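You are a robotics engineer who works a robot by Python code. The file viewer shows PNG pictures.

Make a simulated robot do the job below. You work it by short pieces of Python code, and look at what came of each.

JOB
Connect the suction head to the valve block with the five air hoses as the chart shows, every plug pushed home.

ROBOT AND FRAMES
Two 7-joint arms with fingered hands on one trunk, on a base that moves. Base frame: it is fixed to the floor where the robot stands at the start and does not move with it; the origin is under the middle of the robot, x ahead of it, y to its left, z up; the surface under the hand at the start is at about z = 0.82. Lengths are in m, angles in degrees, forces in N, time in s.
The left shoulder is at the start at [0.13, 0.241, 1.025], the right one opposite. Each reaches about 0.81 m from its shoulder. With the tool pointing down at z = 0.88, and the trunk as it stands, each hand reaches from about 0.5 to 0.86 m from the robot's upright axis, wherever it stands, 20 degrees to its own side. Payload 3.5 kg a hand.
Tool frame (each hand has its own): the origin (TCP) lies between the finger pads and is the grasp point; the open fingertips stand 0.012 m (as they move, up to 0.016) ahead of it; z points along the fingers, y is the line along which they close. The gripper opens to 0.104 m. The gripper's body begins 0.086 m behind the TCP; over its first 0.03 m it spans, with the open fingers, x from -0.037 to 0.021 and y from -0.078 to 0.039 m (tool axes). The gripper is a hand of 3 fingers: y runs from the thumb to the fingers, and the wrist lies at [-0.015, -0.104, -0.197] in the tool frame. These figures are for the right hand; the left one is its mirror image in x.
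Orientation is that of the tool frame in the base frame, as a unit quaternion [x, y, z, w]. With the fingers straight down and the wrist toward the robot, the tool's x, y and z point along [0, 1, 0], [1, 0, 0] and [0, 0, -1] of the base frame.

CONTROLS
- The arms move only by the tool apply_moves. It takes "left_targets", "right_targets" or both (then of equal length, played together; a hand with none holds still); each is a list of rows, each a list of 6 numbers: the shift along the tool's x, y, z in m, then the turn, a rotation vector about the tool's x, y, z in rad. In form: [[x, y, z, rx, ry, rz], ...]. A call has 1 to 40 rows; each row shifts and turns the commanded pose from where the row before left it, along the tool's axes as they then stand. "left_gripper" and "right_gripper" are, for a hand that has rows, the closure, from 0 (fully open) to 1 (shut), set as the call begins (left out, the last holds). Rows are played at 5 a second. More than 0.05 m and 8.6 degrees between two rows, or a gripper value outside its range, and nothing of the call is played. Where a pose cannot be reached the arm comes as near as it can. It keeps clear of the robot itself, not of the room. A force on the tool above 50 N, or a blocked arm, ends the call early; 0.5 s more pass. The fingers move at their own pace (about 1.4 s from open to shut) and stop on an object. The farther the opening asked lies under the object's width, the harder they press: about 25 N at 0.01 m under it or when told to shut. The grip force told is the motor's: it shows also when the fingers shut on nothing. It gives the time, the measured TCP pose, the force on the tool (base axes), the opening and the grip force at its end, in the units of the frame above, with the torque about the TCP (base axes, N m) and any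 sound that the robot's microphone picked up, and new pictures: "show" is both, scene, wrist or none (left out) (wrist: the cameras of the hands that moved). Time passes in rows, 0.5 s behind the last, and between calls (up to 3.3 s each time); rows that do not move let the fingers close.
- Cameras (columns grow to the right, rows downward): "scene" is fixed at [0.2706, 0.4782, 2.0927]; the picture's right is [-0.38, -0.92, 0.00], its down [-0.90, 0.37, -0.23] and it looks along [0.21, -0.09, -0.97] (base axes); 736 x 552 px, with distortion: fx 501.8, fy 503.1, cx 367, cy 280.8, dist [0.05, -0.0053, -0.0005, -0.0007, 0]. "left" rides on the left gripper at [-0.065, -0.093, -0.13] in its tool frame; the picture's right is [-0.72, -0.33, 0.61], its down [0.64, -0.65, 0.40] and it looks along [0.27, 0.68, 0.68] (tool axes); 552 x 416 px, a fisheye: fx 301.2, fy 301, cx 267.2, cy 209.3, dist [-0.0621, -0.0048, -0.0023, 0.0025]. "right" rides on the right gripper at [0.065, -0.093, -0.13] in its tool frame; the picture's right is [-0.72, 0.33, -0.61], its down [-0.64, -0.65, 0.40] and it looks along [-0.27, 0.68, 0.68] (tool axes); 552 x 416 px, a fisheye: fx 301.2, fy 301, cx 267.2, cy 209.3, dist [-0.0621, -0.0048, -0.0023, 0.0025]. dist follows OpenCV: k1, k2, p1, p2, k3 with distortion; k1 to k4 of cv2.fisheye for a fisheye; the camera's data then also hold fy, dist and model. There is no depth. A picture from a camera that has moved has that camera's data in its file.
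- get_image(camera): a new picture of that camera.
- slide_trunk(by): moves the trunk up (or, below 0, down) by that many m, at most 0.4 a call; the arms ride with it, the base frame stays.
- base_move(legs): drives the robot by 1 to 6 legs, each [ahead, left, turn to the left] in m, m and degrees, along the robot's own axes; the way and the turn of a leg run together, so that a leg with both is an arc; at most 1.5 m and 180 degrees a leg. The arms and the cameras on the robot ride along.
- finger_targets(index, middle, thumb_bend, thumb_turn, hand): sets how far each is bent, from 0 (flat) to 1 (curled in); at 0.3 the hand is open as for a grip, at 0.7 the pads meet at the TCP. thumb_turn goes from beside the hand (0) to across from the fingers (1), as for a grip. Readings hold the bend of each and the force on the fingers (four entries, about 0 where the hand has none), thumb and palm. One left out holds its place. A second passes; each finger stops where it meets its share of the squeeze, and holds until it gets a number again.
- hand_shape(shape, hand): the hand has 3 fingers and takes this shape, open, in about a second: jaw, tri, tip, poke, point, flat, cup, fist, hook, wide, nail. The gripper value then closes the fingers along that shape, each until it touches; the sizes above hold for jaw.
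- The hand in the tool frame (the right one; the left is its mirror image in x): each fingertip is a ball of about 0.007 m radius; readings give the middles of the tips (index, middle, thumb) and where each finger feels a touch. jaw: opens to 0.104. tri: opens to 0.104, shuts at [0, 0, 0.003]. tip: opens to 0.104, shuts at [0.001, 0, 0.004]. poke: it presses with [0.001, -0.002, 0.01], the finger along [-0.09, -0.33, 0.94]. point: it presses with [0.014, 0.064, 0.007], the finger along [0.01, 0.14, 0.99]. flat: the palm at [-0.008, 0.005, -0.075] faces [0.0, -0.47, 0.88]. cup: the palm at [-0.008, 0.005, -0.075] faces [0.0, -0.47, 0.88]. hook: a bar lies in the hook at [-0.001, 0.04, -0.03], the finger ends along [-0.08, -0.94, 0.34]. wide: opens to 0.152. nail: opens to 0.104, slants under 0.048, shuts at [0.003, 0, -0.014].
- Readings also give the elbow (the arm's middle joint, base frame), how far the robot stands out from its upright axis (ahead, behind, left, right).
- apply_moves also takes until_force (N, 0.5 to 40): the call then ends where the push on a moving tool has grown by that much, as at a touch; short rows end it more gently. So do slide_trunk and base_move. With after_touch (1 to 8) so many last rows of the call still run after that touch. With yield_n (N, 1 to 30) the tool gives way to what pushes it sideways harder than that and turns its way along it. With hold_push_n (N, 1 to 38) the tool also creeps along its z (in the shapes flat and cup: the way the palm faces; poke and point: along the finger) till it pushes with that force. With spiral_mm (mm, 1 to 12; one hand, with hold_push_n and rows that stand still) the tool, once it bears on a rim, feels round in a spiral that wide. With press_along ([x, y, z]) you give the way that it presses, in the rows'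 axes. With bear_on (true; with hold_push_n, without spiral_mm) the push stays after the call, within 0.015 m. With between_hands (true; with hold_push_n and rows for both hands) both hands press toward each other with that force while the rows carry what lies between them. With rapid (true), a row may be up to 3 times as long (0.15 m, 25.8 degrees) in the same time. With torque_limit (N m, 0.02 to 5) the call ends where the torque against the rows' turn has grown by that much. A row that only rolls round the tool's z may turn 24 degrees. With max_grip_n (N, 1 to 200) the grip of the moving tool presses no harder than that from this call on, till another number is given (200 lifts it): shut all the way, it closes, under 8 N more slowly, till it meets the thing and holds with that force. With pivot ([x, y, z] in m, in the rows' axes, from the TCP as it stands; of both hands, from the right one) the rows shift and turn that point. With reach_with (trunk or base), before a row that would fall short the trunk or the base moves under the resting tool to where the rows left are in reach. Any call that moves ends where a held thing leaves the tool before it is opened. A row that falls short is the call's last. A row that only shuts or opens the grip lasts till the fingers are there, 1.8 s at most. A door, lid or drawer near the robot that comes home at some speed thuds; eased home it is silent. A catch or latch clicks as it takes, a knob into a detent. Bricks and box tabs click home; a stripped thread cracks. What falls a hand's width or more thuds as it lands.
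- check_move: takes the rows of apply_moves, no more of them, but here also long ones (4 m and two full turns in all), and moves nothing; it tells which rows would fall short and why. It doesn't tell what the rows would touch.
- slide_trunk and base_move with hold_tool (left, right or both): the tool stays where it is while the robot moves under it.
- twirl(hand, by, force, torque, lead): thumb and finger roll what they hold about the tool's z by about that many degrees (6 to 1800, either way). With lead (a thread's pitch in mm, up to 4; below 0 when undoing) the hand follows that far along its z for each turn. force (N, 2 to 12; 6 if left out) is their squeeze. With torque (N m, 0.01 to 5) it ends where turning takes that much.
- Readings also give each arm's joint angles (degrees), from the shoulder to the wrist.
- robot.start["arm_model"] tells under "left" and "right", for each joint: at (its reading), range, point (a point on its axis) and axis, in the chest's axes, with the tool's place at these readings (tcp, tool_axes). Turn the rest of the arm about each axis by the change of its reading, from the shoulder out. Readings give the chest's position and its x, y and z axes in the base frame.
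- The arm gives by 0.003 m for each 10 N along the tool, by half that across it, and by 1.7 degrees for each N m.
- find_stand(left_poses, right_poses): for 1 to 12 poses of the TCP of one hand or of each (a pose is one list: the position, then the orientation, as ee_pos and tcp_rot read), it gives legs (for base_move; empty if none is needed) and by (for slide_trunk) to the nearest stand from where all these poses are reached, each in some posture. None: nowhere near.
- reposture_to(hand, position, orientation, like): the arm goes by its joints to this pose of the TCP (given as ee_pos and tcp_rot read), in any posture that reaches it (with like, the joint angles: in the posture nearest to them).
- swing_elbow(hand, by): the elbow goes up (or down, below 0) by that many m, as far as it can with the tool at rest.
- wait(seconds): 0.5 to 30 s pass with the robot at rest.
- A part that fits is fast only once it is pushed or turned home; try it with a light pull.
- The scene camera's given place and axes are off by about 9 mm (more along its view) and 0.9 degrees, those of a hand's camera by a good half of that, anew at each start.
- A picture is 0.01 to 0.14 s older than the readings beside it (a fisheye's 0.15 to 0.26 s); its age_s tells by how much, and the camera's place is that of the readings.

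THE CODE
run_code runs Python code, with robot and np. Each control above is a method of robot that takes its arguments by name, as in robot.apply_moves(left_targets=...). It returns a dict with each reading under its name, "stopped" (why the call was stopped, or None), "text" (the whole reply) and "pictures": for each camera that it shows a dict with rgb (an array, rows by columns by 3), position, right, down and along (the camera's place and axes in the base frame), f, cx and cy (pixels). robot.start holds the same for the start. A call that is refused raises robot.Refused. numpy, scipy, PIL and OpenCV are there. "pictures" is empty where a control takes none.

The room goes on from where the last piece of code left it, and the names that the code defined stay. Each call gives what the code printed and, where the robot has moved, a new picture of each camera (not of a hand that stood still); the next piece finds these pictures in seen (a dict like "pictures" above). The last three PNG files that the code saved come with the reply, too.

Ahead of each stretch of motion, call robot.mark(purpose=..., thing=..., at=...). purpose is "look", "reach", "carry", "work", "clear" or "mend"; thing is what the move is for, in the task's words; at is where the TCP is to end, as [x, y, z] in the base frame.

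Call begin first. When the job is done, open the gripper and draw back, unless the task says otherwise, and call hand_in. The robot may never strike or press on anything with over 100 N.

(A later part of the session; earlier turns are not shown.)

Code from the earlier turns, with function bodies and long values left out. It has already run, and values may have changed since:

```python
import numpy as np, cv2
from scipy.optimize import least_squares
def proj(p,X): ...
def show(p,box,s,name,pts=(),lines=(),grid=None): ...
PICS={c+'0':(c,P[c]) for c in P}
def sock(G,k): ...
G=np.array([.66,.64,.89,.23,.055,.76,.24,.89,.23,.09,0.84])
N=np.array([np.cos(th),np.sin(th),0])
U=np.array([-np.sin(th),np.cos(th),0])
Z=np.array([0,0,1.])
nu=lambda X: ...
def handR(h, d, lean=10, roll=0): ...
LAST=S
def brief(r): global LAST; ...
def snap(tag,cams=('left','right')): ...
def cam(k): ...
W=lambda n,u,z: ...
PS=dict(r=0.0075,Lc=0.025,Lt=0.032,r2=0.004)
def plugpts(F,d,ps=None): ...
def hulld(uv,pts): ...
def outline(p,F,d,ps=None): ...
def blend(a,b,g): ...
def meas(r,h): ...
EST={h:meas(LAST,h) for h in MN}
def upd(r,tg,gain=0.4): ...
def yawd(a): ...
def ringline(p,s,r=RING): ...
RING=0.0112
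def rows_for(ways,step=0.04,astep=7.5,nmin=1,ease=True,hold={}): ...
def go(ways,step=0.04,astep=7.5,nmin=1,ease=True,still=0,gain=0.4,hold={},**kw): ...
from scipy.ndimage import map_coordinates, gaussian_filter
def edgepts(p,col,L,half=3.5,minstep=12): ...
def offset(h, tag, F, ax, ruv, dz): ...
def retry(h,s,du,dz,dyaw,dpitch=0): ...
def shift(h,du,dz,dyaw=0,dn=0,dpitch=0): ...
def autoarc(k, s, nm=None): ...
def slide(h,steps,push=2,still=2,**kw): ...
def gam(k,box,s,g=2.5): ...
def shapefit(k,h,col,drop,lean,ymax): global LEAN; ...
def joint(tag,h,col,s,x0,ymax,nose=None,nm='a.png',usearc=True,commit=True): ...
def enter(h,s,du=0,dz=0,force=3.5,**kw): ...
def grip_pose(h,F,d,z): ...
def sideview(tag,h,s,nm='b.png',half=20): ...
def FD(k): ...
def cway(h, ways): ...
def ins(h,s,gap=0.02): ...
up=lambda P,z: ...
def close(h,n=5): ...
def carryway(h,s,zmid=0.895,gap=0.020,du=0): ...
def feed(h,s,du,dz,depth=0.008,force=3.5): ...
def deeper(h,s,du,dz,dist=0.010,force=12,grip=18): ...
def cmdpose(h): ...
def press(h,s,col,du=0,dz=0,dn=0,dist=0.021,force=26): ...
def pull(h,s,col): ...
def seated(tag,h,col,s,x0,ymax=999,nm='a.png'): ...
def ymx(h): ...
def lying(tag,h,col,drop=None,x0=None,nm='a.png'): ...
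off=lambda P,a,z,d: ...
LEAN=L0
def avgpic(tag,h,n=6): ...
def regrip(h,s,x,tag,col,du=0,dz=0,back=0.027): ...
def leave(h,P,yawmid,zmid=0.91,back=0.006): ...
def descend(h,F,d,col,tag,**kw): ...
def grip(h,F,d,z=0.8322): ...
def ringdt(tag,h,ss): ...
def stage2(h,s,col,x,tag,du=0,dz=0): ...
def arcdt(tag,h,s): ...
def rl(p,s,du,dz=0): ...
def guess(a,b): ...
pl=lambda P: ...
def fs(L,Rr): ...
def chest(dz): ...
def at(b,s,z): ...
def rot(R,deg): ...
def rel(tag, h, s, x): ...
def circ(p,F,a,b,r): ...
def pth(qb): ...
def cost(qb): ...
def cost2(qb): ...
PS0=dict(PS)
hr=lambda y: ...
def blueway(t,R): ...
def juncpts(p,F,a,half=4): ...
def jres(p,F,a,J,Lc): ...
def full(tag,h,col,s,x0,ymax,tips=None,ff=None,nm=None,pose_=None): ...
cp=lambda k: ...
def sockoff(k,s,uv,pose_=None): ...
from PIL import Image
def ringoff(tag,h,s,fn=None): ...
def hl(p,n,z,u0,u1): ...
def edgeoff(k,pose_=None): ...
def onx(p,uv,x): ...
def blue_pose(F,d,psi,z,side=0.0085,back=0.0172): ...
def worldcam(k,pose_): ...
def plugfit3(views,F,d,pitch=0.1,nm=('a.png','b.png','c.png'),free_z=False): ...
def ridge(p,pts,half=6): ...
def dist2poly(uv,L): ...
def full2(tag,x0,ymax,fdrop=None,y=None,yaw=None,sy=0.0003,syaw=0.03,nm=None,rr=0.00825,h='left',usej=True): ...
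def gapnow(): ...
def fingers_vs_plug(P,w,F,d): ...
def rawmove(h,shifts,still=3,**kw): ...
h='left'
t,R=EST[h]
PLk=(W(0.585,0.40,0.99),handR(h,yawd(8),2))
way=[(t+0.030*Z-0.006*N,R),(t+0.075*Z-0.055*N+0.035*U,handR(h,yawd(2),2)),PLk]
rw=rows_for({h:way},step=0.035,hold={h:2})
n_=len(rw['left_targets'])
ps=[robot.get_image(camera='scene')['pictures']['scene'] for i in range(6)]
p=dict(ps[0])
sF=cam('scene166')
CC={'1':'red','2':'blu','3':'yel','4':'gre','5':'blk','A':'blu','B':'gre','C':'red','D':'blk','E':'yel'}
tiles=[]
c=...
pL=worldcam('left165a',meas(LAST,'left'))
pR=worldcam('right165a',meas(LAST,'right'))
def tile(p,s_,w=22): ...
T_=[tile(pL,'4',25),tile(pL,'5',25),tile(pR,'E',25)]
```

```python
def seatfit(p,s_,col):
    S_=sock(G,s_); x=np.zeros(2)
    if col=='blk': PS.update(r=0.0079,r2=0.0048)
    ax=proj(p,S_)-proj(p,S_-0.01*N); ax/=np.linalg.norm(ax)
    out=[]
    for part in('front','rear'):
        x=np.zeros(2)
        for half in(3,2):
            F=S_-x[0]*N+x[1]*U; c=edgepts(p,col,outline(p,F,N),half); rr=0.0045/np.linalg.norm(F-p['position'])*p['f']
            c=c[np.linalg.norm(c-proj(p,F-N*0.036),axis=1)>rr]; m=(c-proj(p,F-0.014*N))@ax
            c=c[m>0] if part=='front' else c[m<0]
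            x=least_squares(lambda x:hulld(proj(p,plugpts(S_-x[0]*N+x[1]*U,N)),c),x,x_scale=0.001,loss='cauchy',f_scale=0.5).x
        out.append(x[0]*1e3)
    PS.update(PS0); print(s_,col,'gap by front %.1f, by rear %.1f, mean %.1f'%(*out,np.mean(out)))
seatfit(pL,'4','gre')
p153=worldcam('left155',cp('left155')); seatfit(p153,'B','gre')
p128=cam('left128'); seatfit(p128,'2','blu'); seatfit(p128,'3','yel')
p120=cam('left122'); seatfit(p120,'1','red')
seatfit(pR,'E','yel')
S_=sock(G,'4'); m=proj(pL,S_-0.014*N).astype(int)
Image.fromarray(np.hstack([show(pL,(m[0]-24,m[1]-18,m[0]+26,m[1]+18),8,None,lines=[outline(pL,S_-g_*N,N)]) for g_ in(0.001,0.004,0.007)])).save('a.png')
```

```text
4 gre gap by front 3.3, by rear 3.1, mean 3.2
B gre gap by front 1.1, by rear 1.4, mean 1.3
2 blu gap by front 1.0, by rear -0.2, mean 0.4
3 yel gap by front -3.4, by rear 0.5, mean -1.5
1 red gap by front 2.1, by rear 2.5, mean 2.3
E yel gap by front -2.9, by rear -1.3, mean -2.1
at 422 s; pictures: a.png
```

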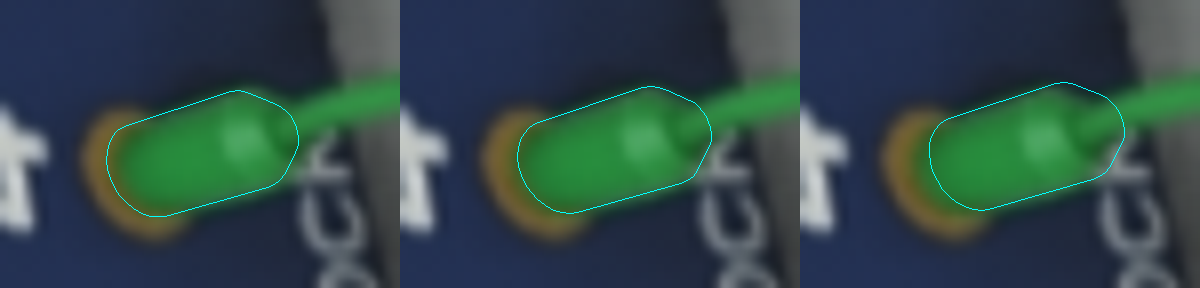

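```python
def ringshift(p,s_):
    X=sock(G,s_); im=p['rgb'].astype(float); w=gaussian_filter(np.minimum(im[...,0],im[...,1]*1.3)-im[...,2],0.5)
    uv=proj(p,X); an=np.linspace(0,2*np.pi,90,endpoint=False); C=proj(p,X+RING*(np.outer(np.cos(an),U)+np.outer(np.sin(an),Z)))
    T=np.roll(C,-1,0)-np.roll(C,1,0); Nn=np.c_[T[:,1],-T[:,0]]; Nn/=np.linalg.norm(Nn,axis=1)[:,None]; Nn*=np.sign(((C-uv)*Nn).sum(1))[:,None]
    ax=proj(p,X)-proj(p,X-0.01*N); ax/=np.linalg.norm(ax); sh=np.zeros(2)
    for half in(3,2,1.5):
        ts=np.arange(-half-2,half+2.01,0.25); pts=[]
        for q,n in zip(C+sh,Nn):
            if n@ax<-0.1: continue
            v=map_coordinates(w,[q[1]+ts*n[1],q[0]+ts*n[0]],order=3); g=-np.gradient(v,0.25); i=np.argmax(np.where(np.abs(ts)<=half,g,-99)); lo,hi=max(i-8,0),min(i+9,len(ts))
            if v[lo]-v[hi-1]>14 and abs(ts[i])<half:
                gg=np.clip(g[lo:hi]-0.3*g[i],0,None); pts.append(q+n*(gg*ts[lo:hi]).sum()/gg.sum())
        if len(pts)<25: return None,None
        pts=np.array(pts); sol=least_squares(lambda x:hulld(uv+(C-uv)*x[2]+x[:2],pts),[*sh,1],loss='cauchy',f_scale=.4); sh=least_squares(lambda x:hulld(C+x,pts),sh,loss='cauchy',f_scale=.4).x
    return sh,len(pts)
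def seat2(k,s_,col):
    p=cam(k); S_=sock(G,s_); m=proj(p,S_); 
    if not(25<m[0]<527 and 20<m[1]<396) or (S_-p['position'])@p['along']<0: return
    sh,n=ringshift(p,s_)
    if sh is None: return
    if col=='blk': PS.update(r=0.0079,r2=0.0048)
    x=np.zeros(2); ax=proj(p,S_)-proj(p,S_-0.001*N); sc_=np.linalg.norm(ax); ax/=sc_
    try:
        for half in(4,3,2):
            F=S_-x[0]*N+x[1]*U; c=edgepts(p,col,outline(p,F,N)+sh,half)-sh; rr=0.0045/np.linalg.norm(F-p['position'])*p['f']
            c=c[np.linalg.norm(c-proj(p,F-N*0.036),axis=1)>rr]
            if col=='yel': c=c[(c-proj(p,F-0.008*N))@ax<0]
            sol=least_squares(lambda x:hulld(proj(p,plugpts(S_-x[0]*N+x[1]*U,N)),c),x,x_scale=0.001,loss='cauchy',f_scale=0.5); x=sol.x
        per=np.linalg.norm(np.diff(outline(p,F,N),axis=0),axis=1).sum()
        if len(c)>(0.7 if col!='yel' else 0.45)*per and np.median(np.abs(sol.fun))<0.45 and sc_>0.6: return (round(x[0]*1e3,1),round(sc_,1))
    except Exception as e: pass
    finally: PS.update(PS0)
keys=[k for k,(c_,p) in PICS.items() if c_ in('left','right')]
import re
num=lambda k:int(re.search(r'\d+',k).group()) if re.search(r'\d+',k) else -1
first={'1':13,'2':67,'3':96,'4':76,'5':105,'A':165,'B':59,'C':49,'D':133,'E':83}
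for s_,col in CC.items():
    o=[]
    for k in keys:
        if num(k)>=first[s_]:
            try: v=seat2(k,s_,col)
            except Exception: v=None
            if v: o.append((k,*map(float,v)))
    print(s_,col,'median',np.median([v[1] for v in o]) if o else None,o[:14])
```

```text
1 red median 2.0 [('left62', 2.1, 1.3), ('left63', 2.0, 1.5), ('left64', 2.0, 1.6), ('left65', 2.2, 1.3), ('left66', 2.2, 1.4), ('right108', -1.3, 0.6), ('right109', -0.7, 0.6), ('right110', -2.0, 0.6)]
2 blu median 0.95 [('left88', 0.9, 1.3), ('left89', 0.9, 1.4), ('left90', 0.8, 1.4), ('left91', 1.0, 1.4), ('left92', 0.8, 1.4), ('left93', 0.9, 1.5), ('left94', 0.8, 1.4), ('right108', 3.4, 0.7), ('right109', 3.3, 0.7), ('right110', 1.6, 0.7), ('right113', 1.4, 0.7), ('right120', 2.2, 0.7)]
3 yel median 0.4 [('right108', 0.2, 0.8), ('right109', 0.1, 0.8), ('right110', 1.7, 0.8), ('right113', 0.2, 0.8), ('right120', 0.6, 0.8), ('left128', 0.8, 0.6)]
4 gre median 3.5 [('left101', 3.6, 1.4), ('left102', 3.5, 1.4), ('left103', 3.4, 1.5), ('left103r', 3.7, 1.4), ('left104', 3.5, 1.4), ('right109', 3.4, 0.9)]
5 blk median None []
A blu median None []
B gre median 2.1 [('left59', 1.6, 0.7), ('left72', 2.0, 0.7), ('left73', 1.8, 0.7), ('left74', 1.9, 0.7), ('left74r', 2.1, 0.7), ('right79', 2.3, 0.7), ('right80', 2.3, 0.7), ('right81', 2.4, 0.8), ('right82', 2.4, 0.7), ('right86', 2.4, 0.8), ('right87', 2.3, 0.8), ('left88', 2.1, 0.6), ('right88', 2.6, 0.7), ('left89', 2.2, 0.6)]
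C red median 1.1 [('left59', 1.2, 0.6), ('left73', 0.9, 0.6), ('left74', 2.5, 0.6), ('right79', 0.7, 0.9), ('right80', 0.9, 0.9), ('right81', 1.1, 0.9), ('right82', 1.1, 0.9), ('right86', 0.9, 1.0), ('right87', 0.8, 1.0), ('left101', 1.3, 0.7), ('left102', 1.4, 0.7), ('left103', 1.8, 0.7), ('left104', 1.1, 0.7), ('left134', 1.0, 0.9)]
D blk median 1.0 [('left134', 0.6, 0.7), ('left135', 0.7, 0.8), ('left136', 0.8, 0.8), ('left138', 0.6, 0.8), ('left139', 0.7, 0.8), ('left140', 0.6, 0.8), ('left145', 1.0, 0.7), ('left146', 0.8, 0.7), ('left147', 0.9, 0.7), ('left148', 1.0, 0.7), ('left150', 1.2, 0.7), ('left151', 1.1, 0.7), ('left152', 0.7, 0.8), ('left157', 1.0, 0.7)]
E yel median -2.25 [('right83', -0.8, 0.6), ('left134', -3.6, 0.6), ('left135', 0.0, 0.6), ('left136', 0.0, 0.6), ('left138', -2.4, 0.6), ('left139', -3.6, 0.6), ('left140', -3.1, 0.6), ('left152', -2.1, 0.6)]
at 422 s; pictures: none, as the robot has not moved
```

```python
tl=[]
for k,s_ in(('left64','1'),('left92','2'),('left103','4')):
    p=cam(k); S_=sock(G,s_); sh,n=ringshift(p,s_); m=(proj(p,S_-0.012*N)+sh).astype(int); q=dict(p); q['rgb']=(255*(p['rgb']/255.)**0.65).astype(np.uint8)
    tl.append(np.vstack([show(q,(m[0]-38,m[1]-30,m[0]+38,m[1]+30),6,None),show(q,(m[0]-38,m[1]-30,m[0]+38,m[1]+30),6,None,lines=[outline(p,S_,N)+sh,ringline(p,s_)+sh])]))
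Image.fromarray(np.hstack(tl)).save('a.png')
for k in ('left165a',):
    print(seat2(k,'4','gre'),seat2(k,'5','blk'))
for k in ('left153','left154','left155','left156'):
    p=cam(k); print(k,proj(p,sock(G,'5')).round(),seat2(k,'5','blk'),seat2(k,'B','gre'))
show(cam('left155'),(70,320,180,416),9,'b.png',lines=[outline(cam('left155'),sock(G,'5'),N),ringline(cam('left155'),'5')])
show(cam('left155'),(205,40,295,110),10,'c.png',lines=[outline(cam('left155'),sock(G,'B'),N),ringline(cam('left155'),'B')])
```

```text
None None
left153 [117. 373.] None (np.float64(1.4), np.float64(0.8))
left154 [116. 374.] None (np.float64(1.2), np.float64(0.8))
left155 [114. 358.] None (np.float64(1.2), np.float64(0.8))
left156 [114. 358.] None (np.float64(1.3), np.float64(0.8))
at 422 s; pictures: a.png, b.png, c.png
```

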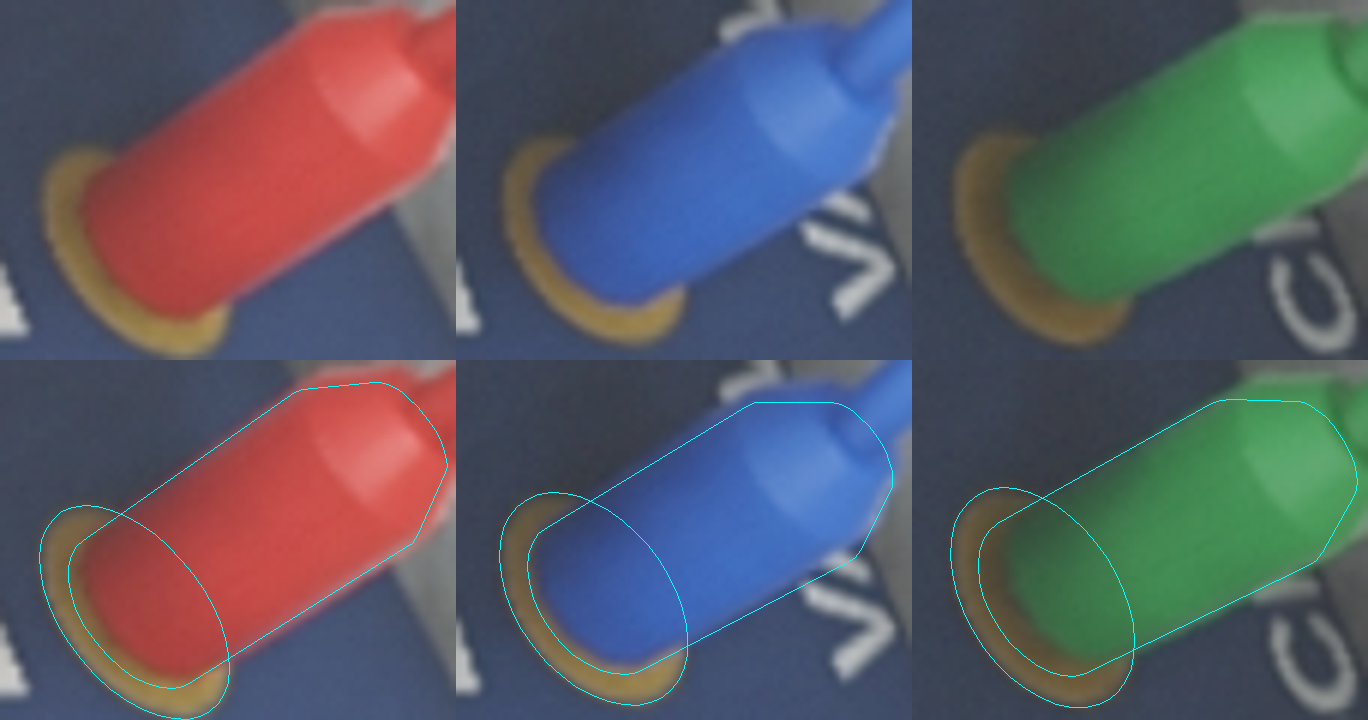

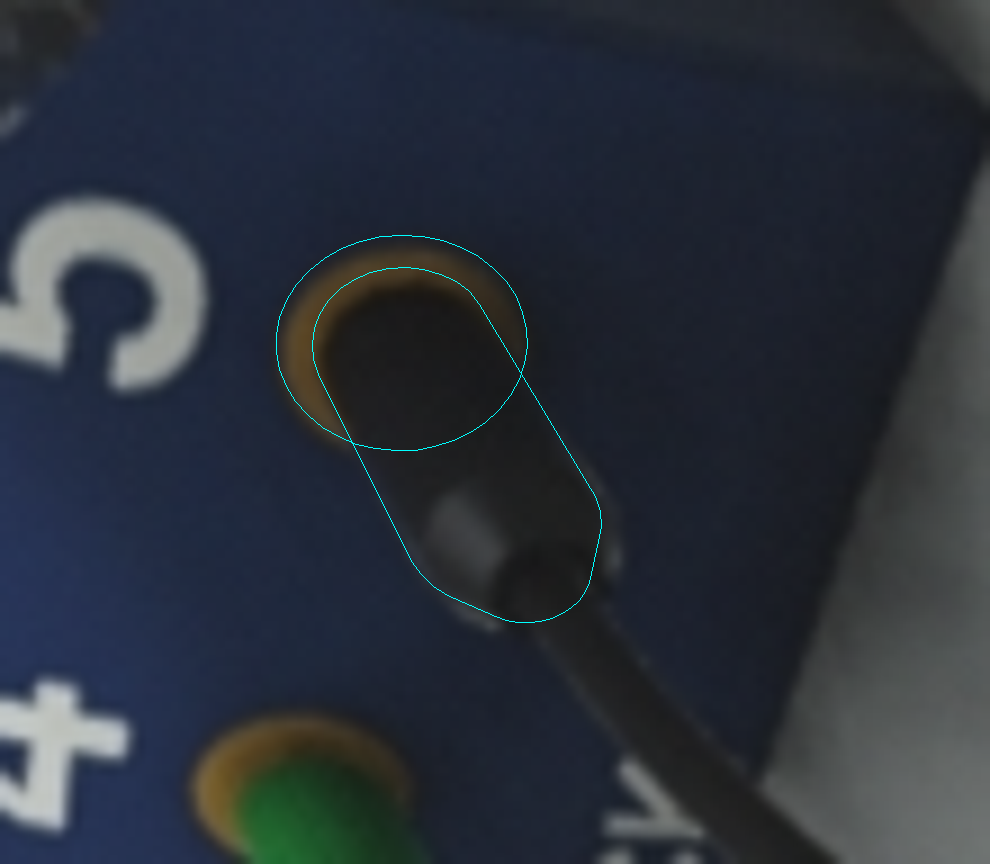

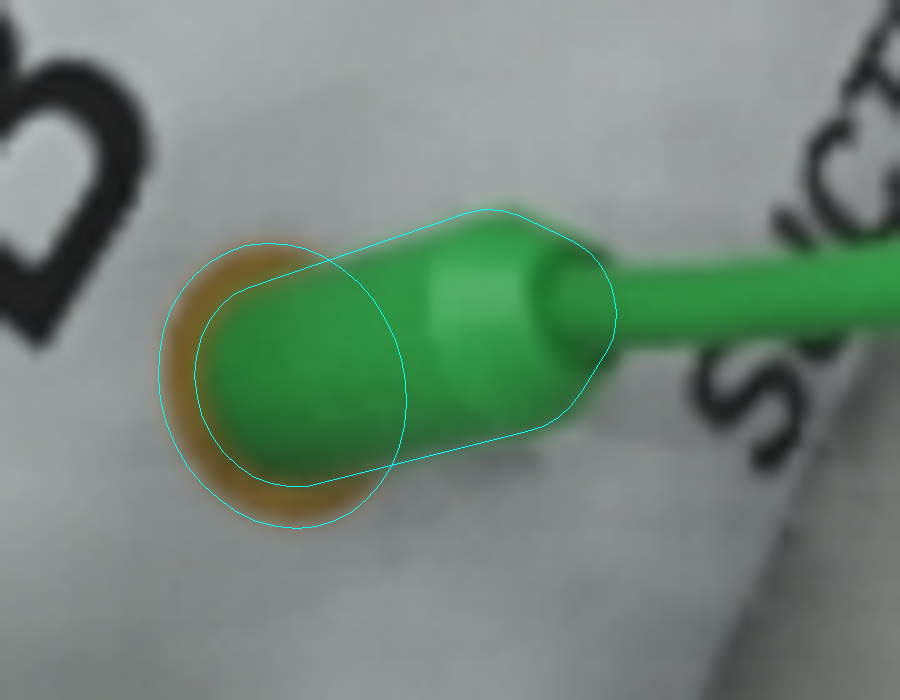

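```python
h='left'; s='4'
EST[h]=blend(EST[h],meas(LAST,h),0.3)
P4=(sock(G,s)-(0.0035+0.0263)*N-0.0009*U+0.0030*Z,handR(h,N,LEAN)); print(nu(sock(G,s)),nu(P4[0]))
way=[(P4[0]-0.045*N+0.075*Z,handR(h,yawd(2),2)),(P4[0]-0.004*N+0.03*Z,P4[1]),(P4[0]-0.001*N+0.012*Z,P4[1]),P4]
rw=rows_for({h:way},step=0.025); c=robot.check_move(**rw); print(c['text'])
if 'every row is in reach' in c['text']:
    robot.mark(purpose='reach',thing='green plug in valve port 4',at=P4[0].tolist())
    r=go({h:way},step=0.025,still=3,left_gripper=0.74,max_grip_n=10)
    print(r[h+'_fingertips'],r[h+'_finger forces'])
    snap('167',(h,)); x4=seated('167',h,'gre',s,[0.0263,-0.001,0.003,0,0],270)
```

```text
[0.802  0.425  0.8697] [0.7722 0.4241 0.8727]
every row is in reach
left fingertips at the last pose, as now bent (base frame): [[0.664, 0.531, 0.869], [0.681, 0.532, 0.869], [0.644, 0.645, 0.871]]
t 427.2 stopped: None | base [0.0691, 0.2675, 13.0] trunk [-0.135, 0.619]
  left nuz [0.772  0.4229 0.8719] F [0.5 0.1 0.1] w 0.0277 g 0.0 q [90, 26, -44, 61, 89, -96, -61] elb [0.53 0.6  0.97]
  right nuz [ 0.6402 -0.091   0.9806] F [-0.3  0.1 -0.3] w 0.0992 g 0.2 q [91, 60, -37, 90, 111, -104, -47] elb [ 0.42 -0.25  1.01]
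  > left joints allow a turn about the tool's z of: [30.0, -210.0]
  > stops so far: 1, the hardest at 54 N
  err left [-0.3 -0.3 -0.6] [-0.02  0.19  0.18] ff [0.1, 0.0, 0.1, 0.0, 0.1, 0.0]
[[-0.0056, 0.0209, 0.0034], [0.0108, 0.0199, 0.0036], [0.0005, -0.0205, 0.0025]] [0.1, 0.0, 0.1, 0.0, 0.1, 0.0]
left167 back 26.1 y -1.1 drop 3.5 yaw 1.0 pitch -0.3 n 51 res 0.15
   front-socket [-3.9 -0.3 -0.6] world yaw -0.9, nose up 0.3
at 427 s; pictures: scene, left, a.png
```

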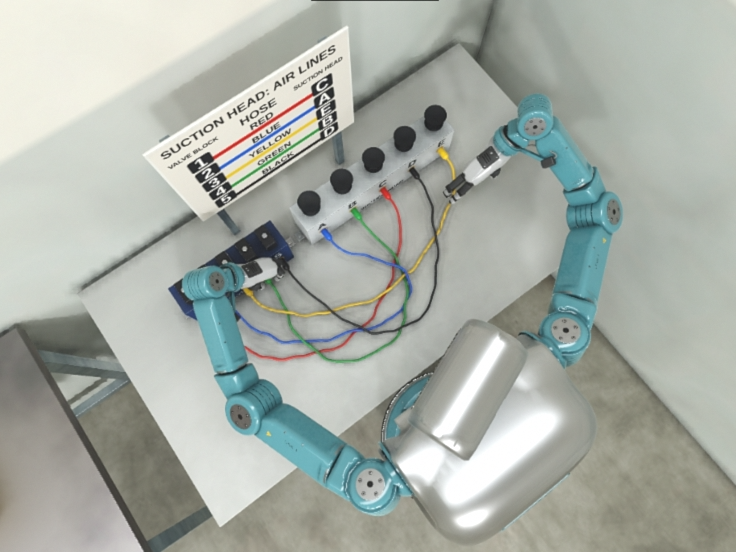

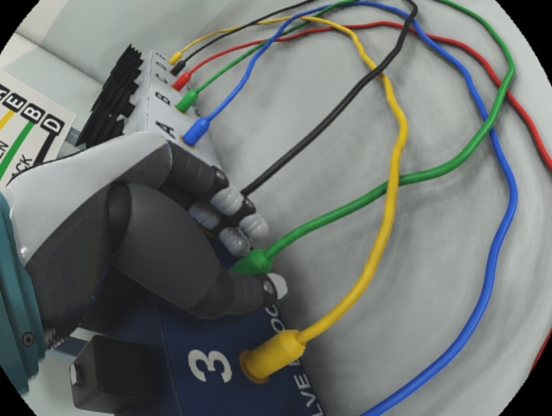

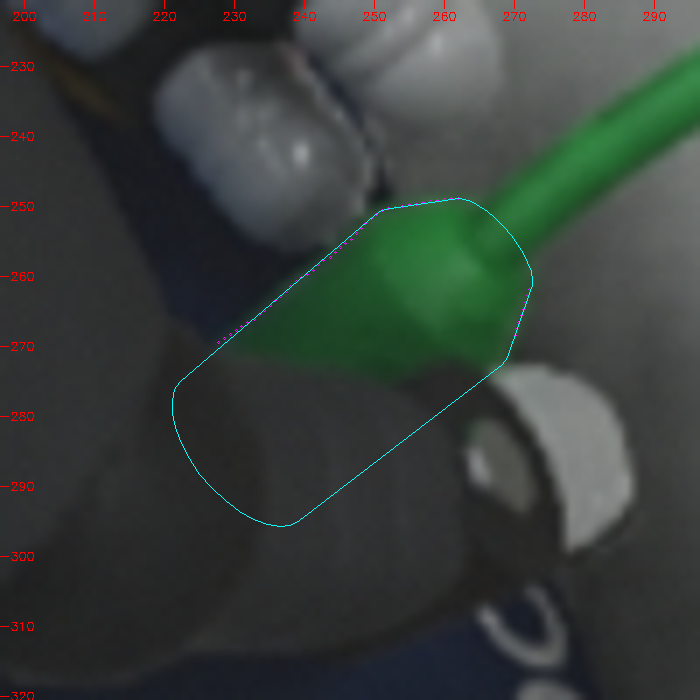

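```python
h='left'; s='4'
t,R=EST[h]; T=t+0.0003*N+0.0004*U
robot.mark(purpose='work',thing='press green plug home in valve port 4',at=(T+0.004*N).tolist())
r=go({h:[(T,R)]},step=0.004,ease=False,max_grip_n=200,still=3,left_gripper=1)
r=rawmove(h,[(0.0027,0.0002,0)]*5,still=2,until_force=24)
snap('168',(h,)); x5=seated('168',h,'gre',s,[0.027,-0.001,0.003,0,0],262,nm=None)
t,R=meas(LAST,h); pL=worldcam('left168',(t,R)); S_=sock(G,s)
q=dict(pL); q['rgb']=(255*(pL['rgb']/255.)**0.6).astype(np.uint8)
show(q,(205,230,295,320),10,'a.png',lines=[ringline(pL,s),outline(pL,S_-0.001*N,N)],grid=10)
```

```text
t 429.2 stopped: None | base [0.0691, 0.2675, 13.0] trunk [-0.135, 0.619]
  left nuz [0.773  0.4257 0.8724] F [ 0.6 -0.5 -0.3] w 0.0106 g 17.4 q [90, 26, -44, 61, 89, -96, -61] elb [0.53 0.6  0.97]
  right nuz [ 0.6403 -0.091   0.9806] F [-0.1 -0.2  0. ] w 0.0992 g 0.1 q [91, 60, -37, 90, 111, -104, -47] elb [ 0.42 -0.25  1.01]
  > left joints allow a turn about the tool's z of: [30.0, -210.0]
  > stops so far: 1, the hardest at 54 N
  err left [0.4 1.1 0.2] [0.02 0.09 0.14] ff [8.3, 6.6, 0.1, 0.0, 15.4, 0.0]
t 430.8 stopped: None | base [0.069, 0.2675, 13.0] trunk [-0.135, 0.619]
  left nuz [0.7796 0.4261 0.8731] F [-20.7  -0.5   1.7] w 0.0085 g 25.0 q [92, 24, -44, 55, 89, -96, -64] elb [0.53 0.59 0.98]
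  right nuz [ 0.6394 -0.0913  0.98  ] F [0.4 0.1 0.3] w 0.0992 g 0.0 q [91, 60, -37, 90, 111, -104, -47] elb [ 0.42 -0.25  1.01]
  > left joints allow a turn about the tool's z of: [20.0, -200.0]
  > stops so far: 1, the hardest at 54 N
  est left [0.7793 0.4255 0.8733]
  mean F [-20.6  -1.4   2.2] M [-0.    0.04 -0.08] [[-0.0102, 0.009, 0.0038], [0.0112, 0.0127, 0.0035], [-0.0056, -0.0131, 0.0021]] [16.4, 9.1, 0.1, 0.1, 23.9, 0.1]
left168 back 21.7 y -0.9 drop 3.1 yaw 1.2 pitch -0.4 n 30 res 0.12
   front-socket [-1.   0.8  0.3] world yaw -1.6, nose up -0.4
at 431 s; pictures: scene, left, a.png
```

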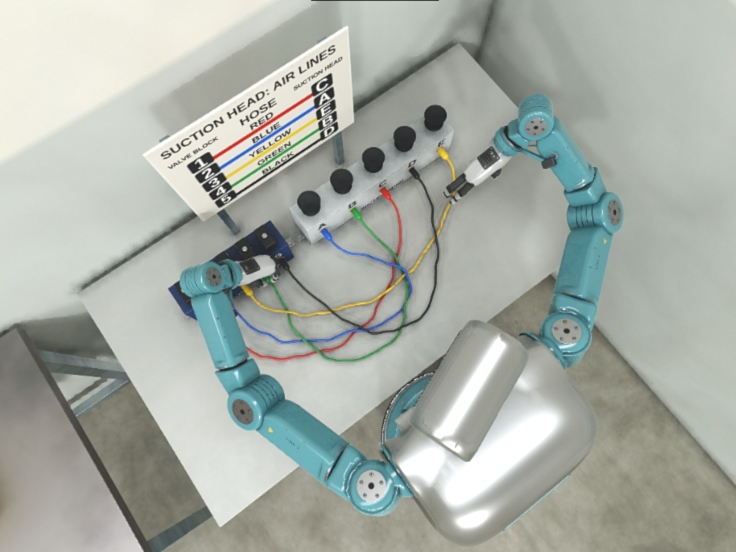

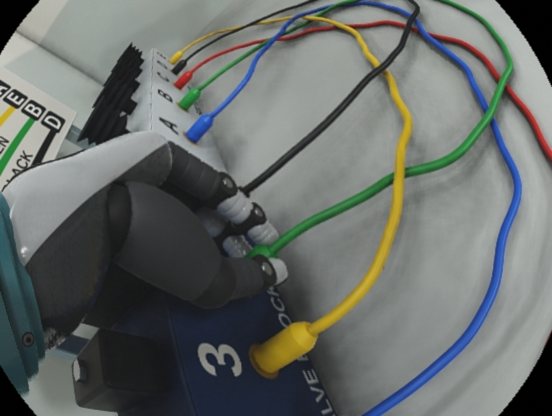

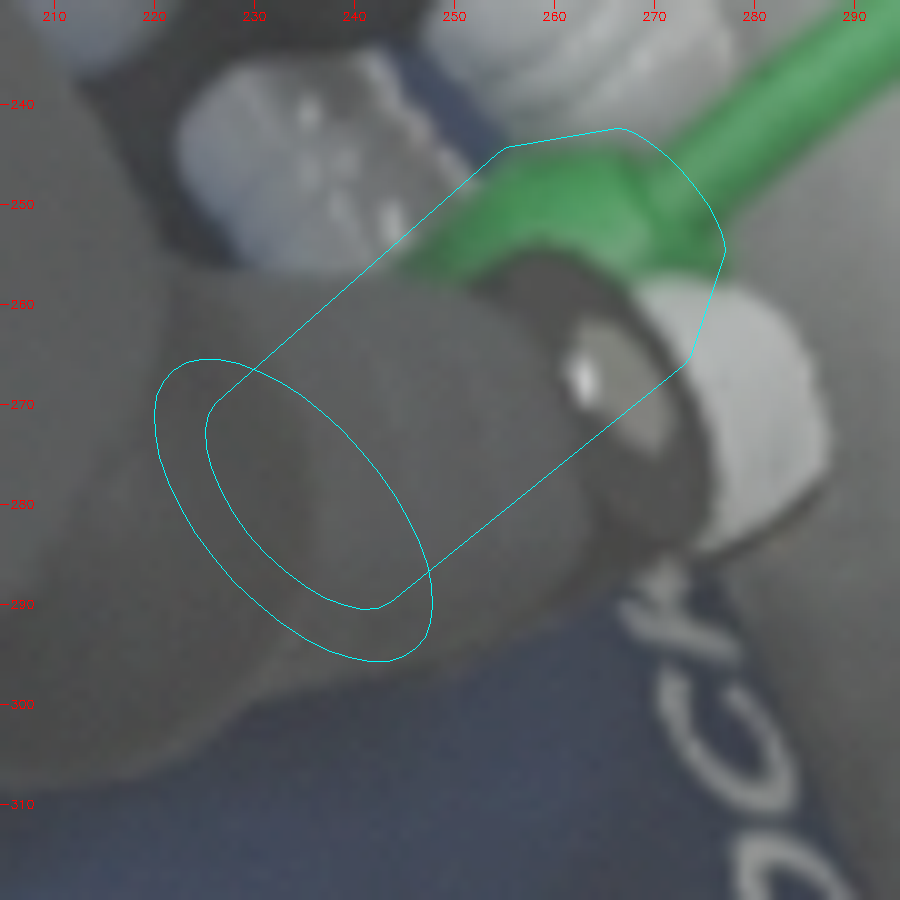

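```python
h='left'; s='4'
t,R=meas(LAST,h)
robot.mark(purpose='clear',thing='let go of the green plug and draw back',at=PLk[0].tolist())
r=rawmove(h,[(-0.0045,-0.0004,0)]*2,still=0)
EST[h]=cmdpose(h); t,R=EST[h]
PLk=(W(0.60,0.385,0.98),handR(h,yawd(5),2))
way=[(t+0.030*Z-0.007*N,R),(t+0.07*Z-0.055*N-0.008*U,handR(h,yawd(1),2)),PLk]
rw=rows_for({h:way},step=0.035,hold={h:2})
c=robot.check_move(**rw); print(c['text'])
if 'every row is in reach' in c['text']:
    robot.mark(purpose='clear',thing='let go of the green plug and draw back',at=PLk[0].tolist())
    r=go({h:way},step=0.035,hold={h:2},still=2,left_gripper=0.64,max_grip_n=10)
    snap('169',('scene','left','right'))
```

```text
t 431.6 stopped: None | base [0.0693, 0.2676, 13.0] trunk [-0.135, 0.619]
  left nuz [0.7779 0.4255 0.8727] F [-0.4 -2.1  2.1] w 0.0082 g 25.1 q [91, 26, -44, 59, 89, -96, -62] elb [0.53 0.6  0.98]
  right nuz [ 0.6402 -0.092   0.981 ] F [-0.4  0.1  0.4] w 0.0992 g 0.0 q [91, 60, -37, 90, 111, -104, -47] elb [ 0.42 -0.25  1.01]
  > left joints allow a turn about the tool's z of: [30.0, -210.0]
  > stops so far: 1, the hardest at 54 N
  est left [0.7775 0.4254 0.8724]
  mean F [0. 0. 0.] M [ 0.01 -0.   -0.05] [[-0.0085, 0.0085, 0.0036], [0.0117, 0.0124, 0.0038], [-0.0036, -0.0133, 0.0027]] [13.3, 9.4, 0.0, 0.0, 22.6, 0.1]
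every row is in reach
left fingertips at the last pose, as now bent (base frame): [[0.491, 0.5, 0.975], [0.513, 0.501, 0.976], [0.489, 0.521, 0.977]]
t 435.0 stopped: None | base [0.0691, 0.2675, 13.0] trunk [-0.135, 0.619]
  left nuz [0.5988 0.3855 0.98  ] F [-0.4 -0.5 -0.4] w 0.0381 g 0.0 q [90, 40, -36, 112, 102, -97, -15] elb [0.49 0.66 0.98]
  right nuz [ 0.6401 -0.0918  0.981 ] F [-0.5  0.2  0.2] w 0.0992 g 0.0 q [91, 60, -37, 90, 111, -104, -47] elb [ 0.42 -0.25  1.01]
  > left joints allow a turn about the tool's z of: [150.0, -210.0]
  > stops so far: 1, the hardest at 54 N
  err left [-1.4  0.3 -0.5] [-0.13 -0.08 -0.06] ff [0.1, 0.0, 0.0, 0.1, 0.0, 0.0]
at 435 s; pictures: scene, left
```

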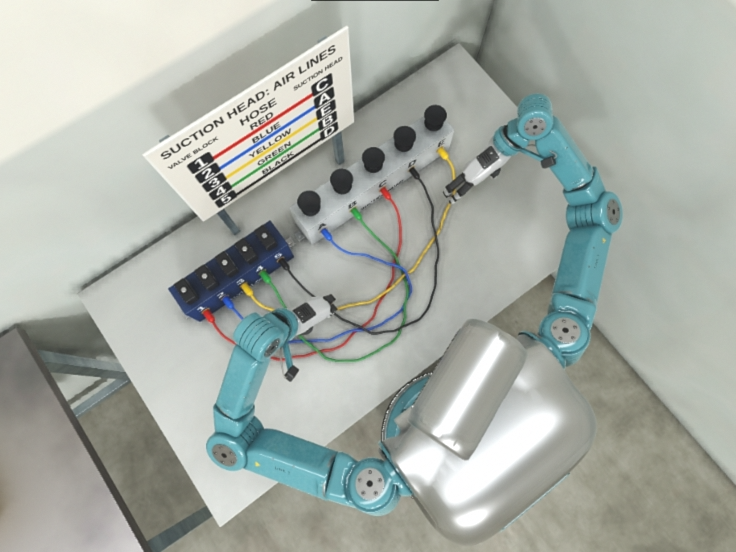

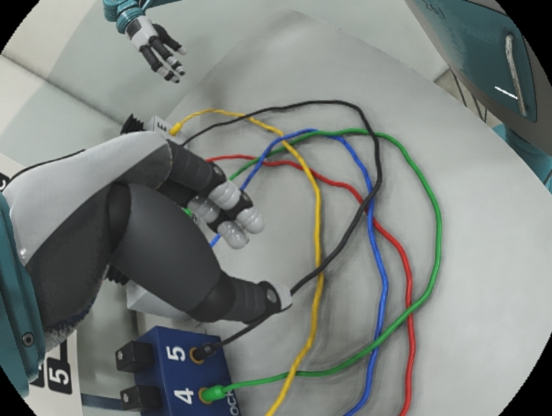

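```python
ps=[robot.get_image(camera='scene')['pictures']['scene'] for i in range(6)]
p=dict(ps[0]); p['rgb']=np.mean([q['rgb'] for q in ps],0).round().astype(np.uint8); PICS['scene170']=('scene',p); sF=cam('scene170')
for s_,col in CC.items():
    S_=sock(G,s_); x=np.zeros(2)
    if col=='blk': PS.update(r=0.0079,r2=0.0048)
    for half in(3,2,1.5):
        F=S_-x[0]*N+x[1]*U; c=edgepts(sF,col,outline(sF,F,N),half); c=c[np.linalg.norm(c-proj(sF,F-N*0.035),axis=1)>2.0]
        x=least_squares(lambda x:hulld(proj(sF,plugpts(S_-x[0]*N+x[1]*U,N)),c),x,x_scale=0.001,loss='cauchy',f_scale=0.5).x
    print(s_,col,'gap %.1f'%(x[0]*1e3),end=' | '); PS.update(PS0)
print()
avgpic('169','left',5)
tl=[]
for k,s_,col,w in(('left169a','4','gre',22),('left169a','5','blk',22),('left168','A','blu',22),('left168','3','yel',44)):
    p=cam(k); S_=sock(G,s_); sh,n=ringshift(p,s_); sh=np.zeros(2) if sh is None else sh
    print(k,s_,seat2(k,s_,col),sh.round(1))
    m=(proj(p,S_-0.012*N)+sh).astype(int); q=dict(p); q['rgb']=(255*(p['rgb']/255.)**0.7).astype(np.uint8)
    tl.append(np.vstack([show(q,(m[0]-w,m[1]-w,m[0]+w,m[1]+w),352/(2*w),None),show(q,(m[0]-w,m[1]-w,m[0]+w,m[1]+w),352/(2*w),None,lines=[outline(p,S_-0.001*N,N)+sh,ringline(p,s_)+sh])]))
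Image.fromarray(np.hstack(tl)).save('a.png')
show(sF,(150,90,480,380),3.8,'b.png')
```

```text
1 red gap 1.0 | 2 blu gap 2.7 | 3 yel gap 0.8 | 4 gre gap 0.8 | 5 blk gap 1.6 | A blu gap 2.9 | B gre gap 2.2 | C red gap 1.7 | D blk gap 1.0 | E yel gap 1.2 | 
t None
left169a 4 None [0.1 0.3]
left169a 5 None [0.  0.1]
left168 A (np.float64(2.2), np.float64(0.9)) [-0.7  0.3]
left168 3 (np.float64(1.8), np.float64(1.5)) [0.2 0.5]
at 435 s; pictures: a.png, b.png
```

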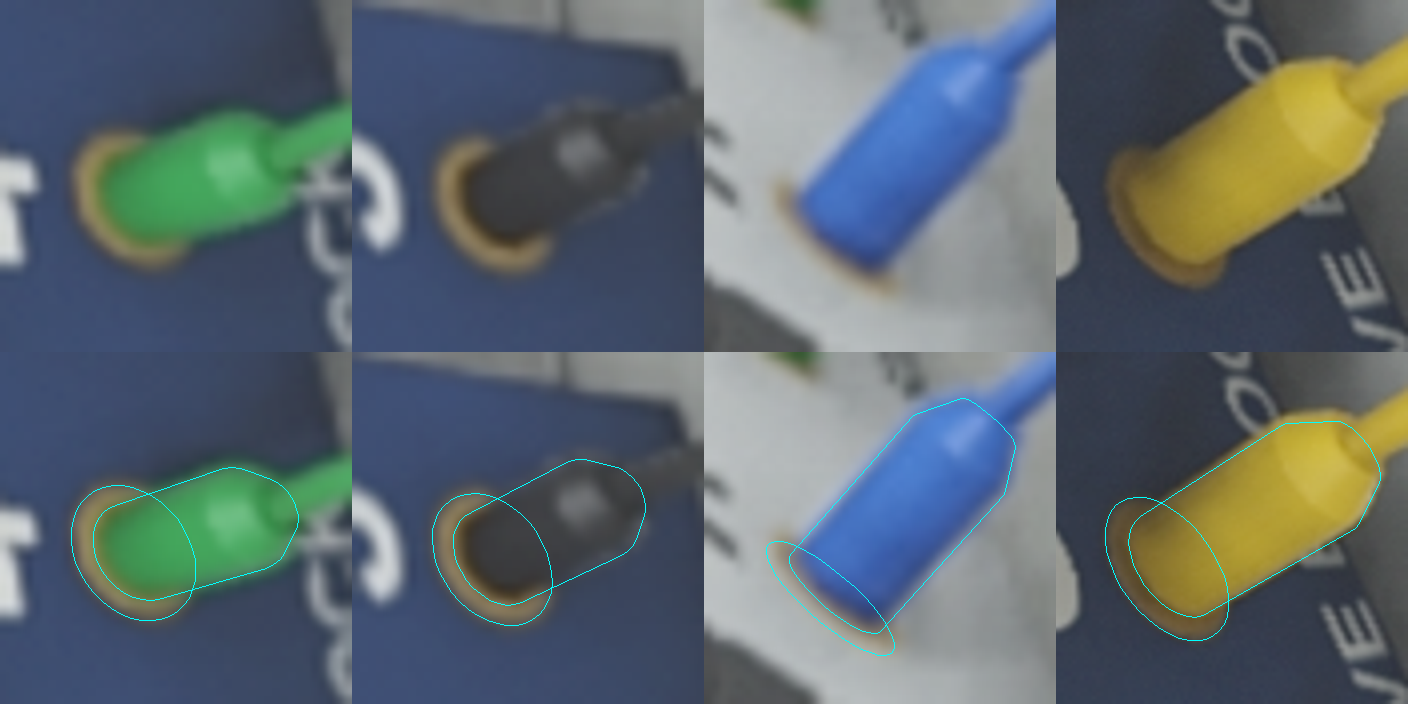

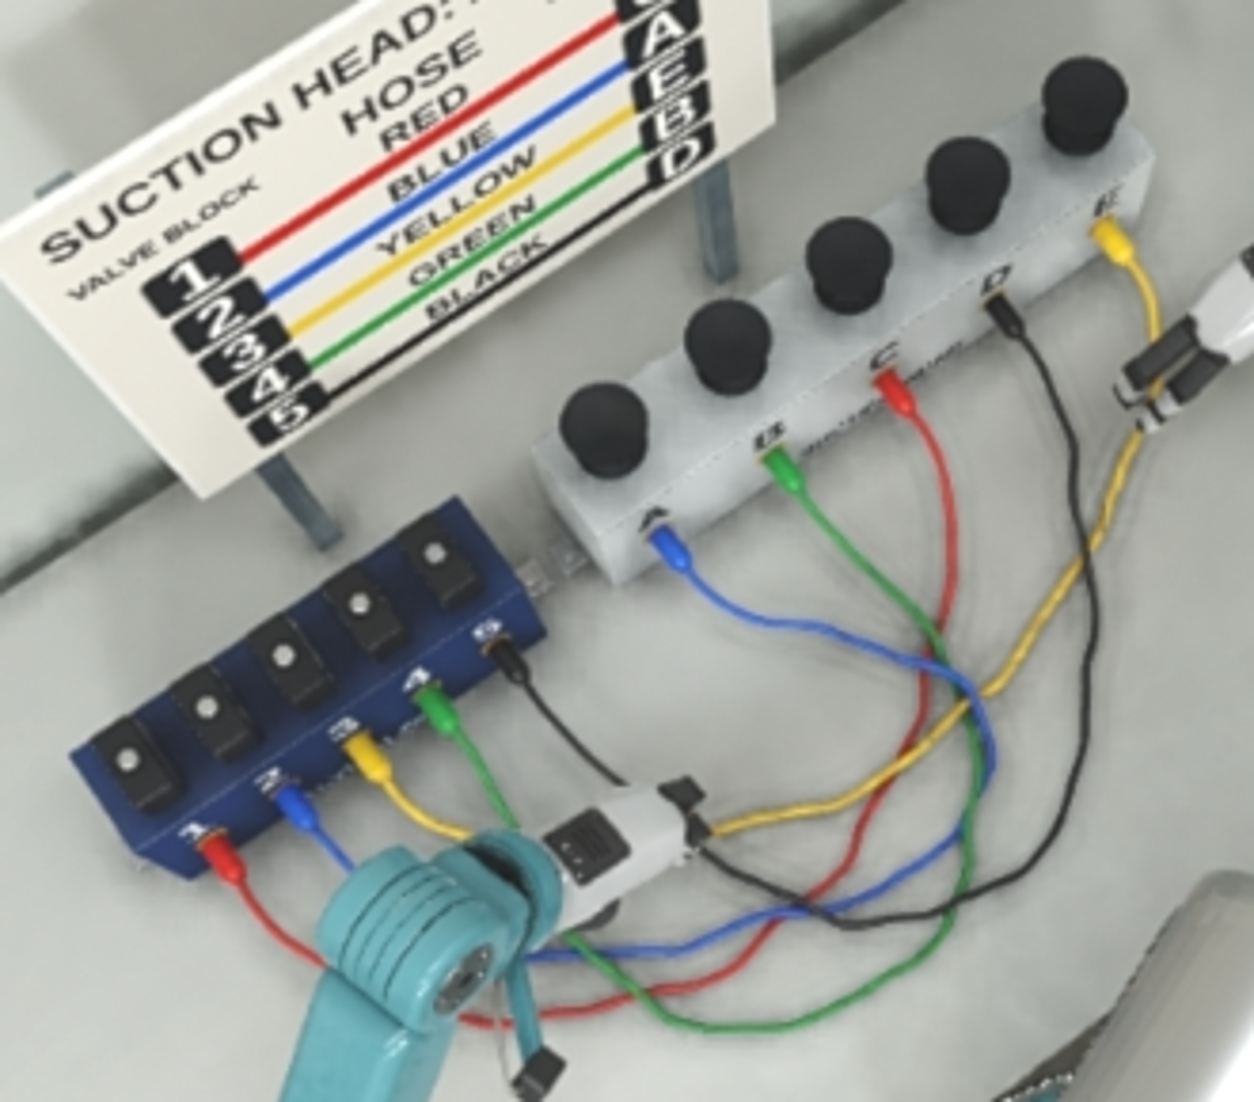

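```python
for k in('left167','left168'):
    print(k,[(s_,seat2(k,s_,CC[s_])) for s_ in 'ABC3'])
k='left167'; p=cam(k)
show(p,(160,40,225,160),9,'a.png',lines=[outline(p,sock(G,s_)-0.001*N,N) for s_ in 'ABCDE'])
```

```text
left167 [('A', (np.float64(2.2), np.float64(0.9))), ('B', (np.float64(2.3), np.float64(0.7))), ('C', (np.float64(1.3), np.float64(0.6))), ('3', (np.float64(1.8), np.float64(1.4)))]
left168 [('A', (np.float64(2.2), np.float64(0.9))), ('B', (np.float64(2.2), np.float64(0.7))), ('C', (np.float64(1.2), np.float64(0.6))), ('3', (np.float64(1.8), np.float64(1.5)))]
at 435 s; pictures: a.png
```

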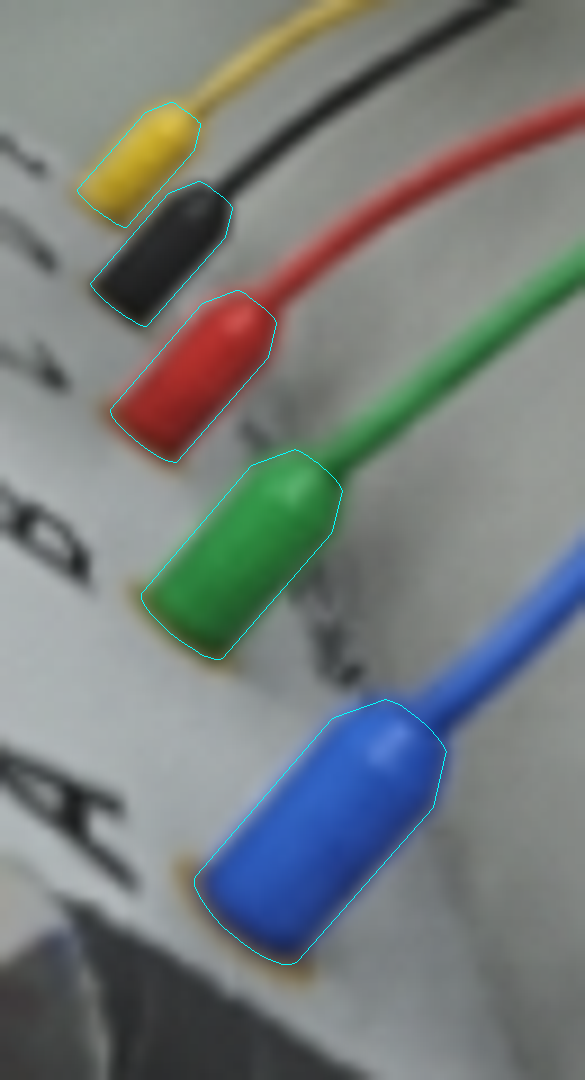

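Request:
hand_in()

```text
Handed in.
```

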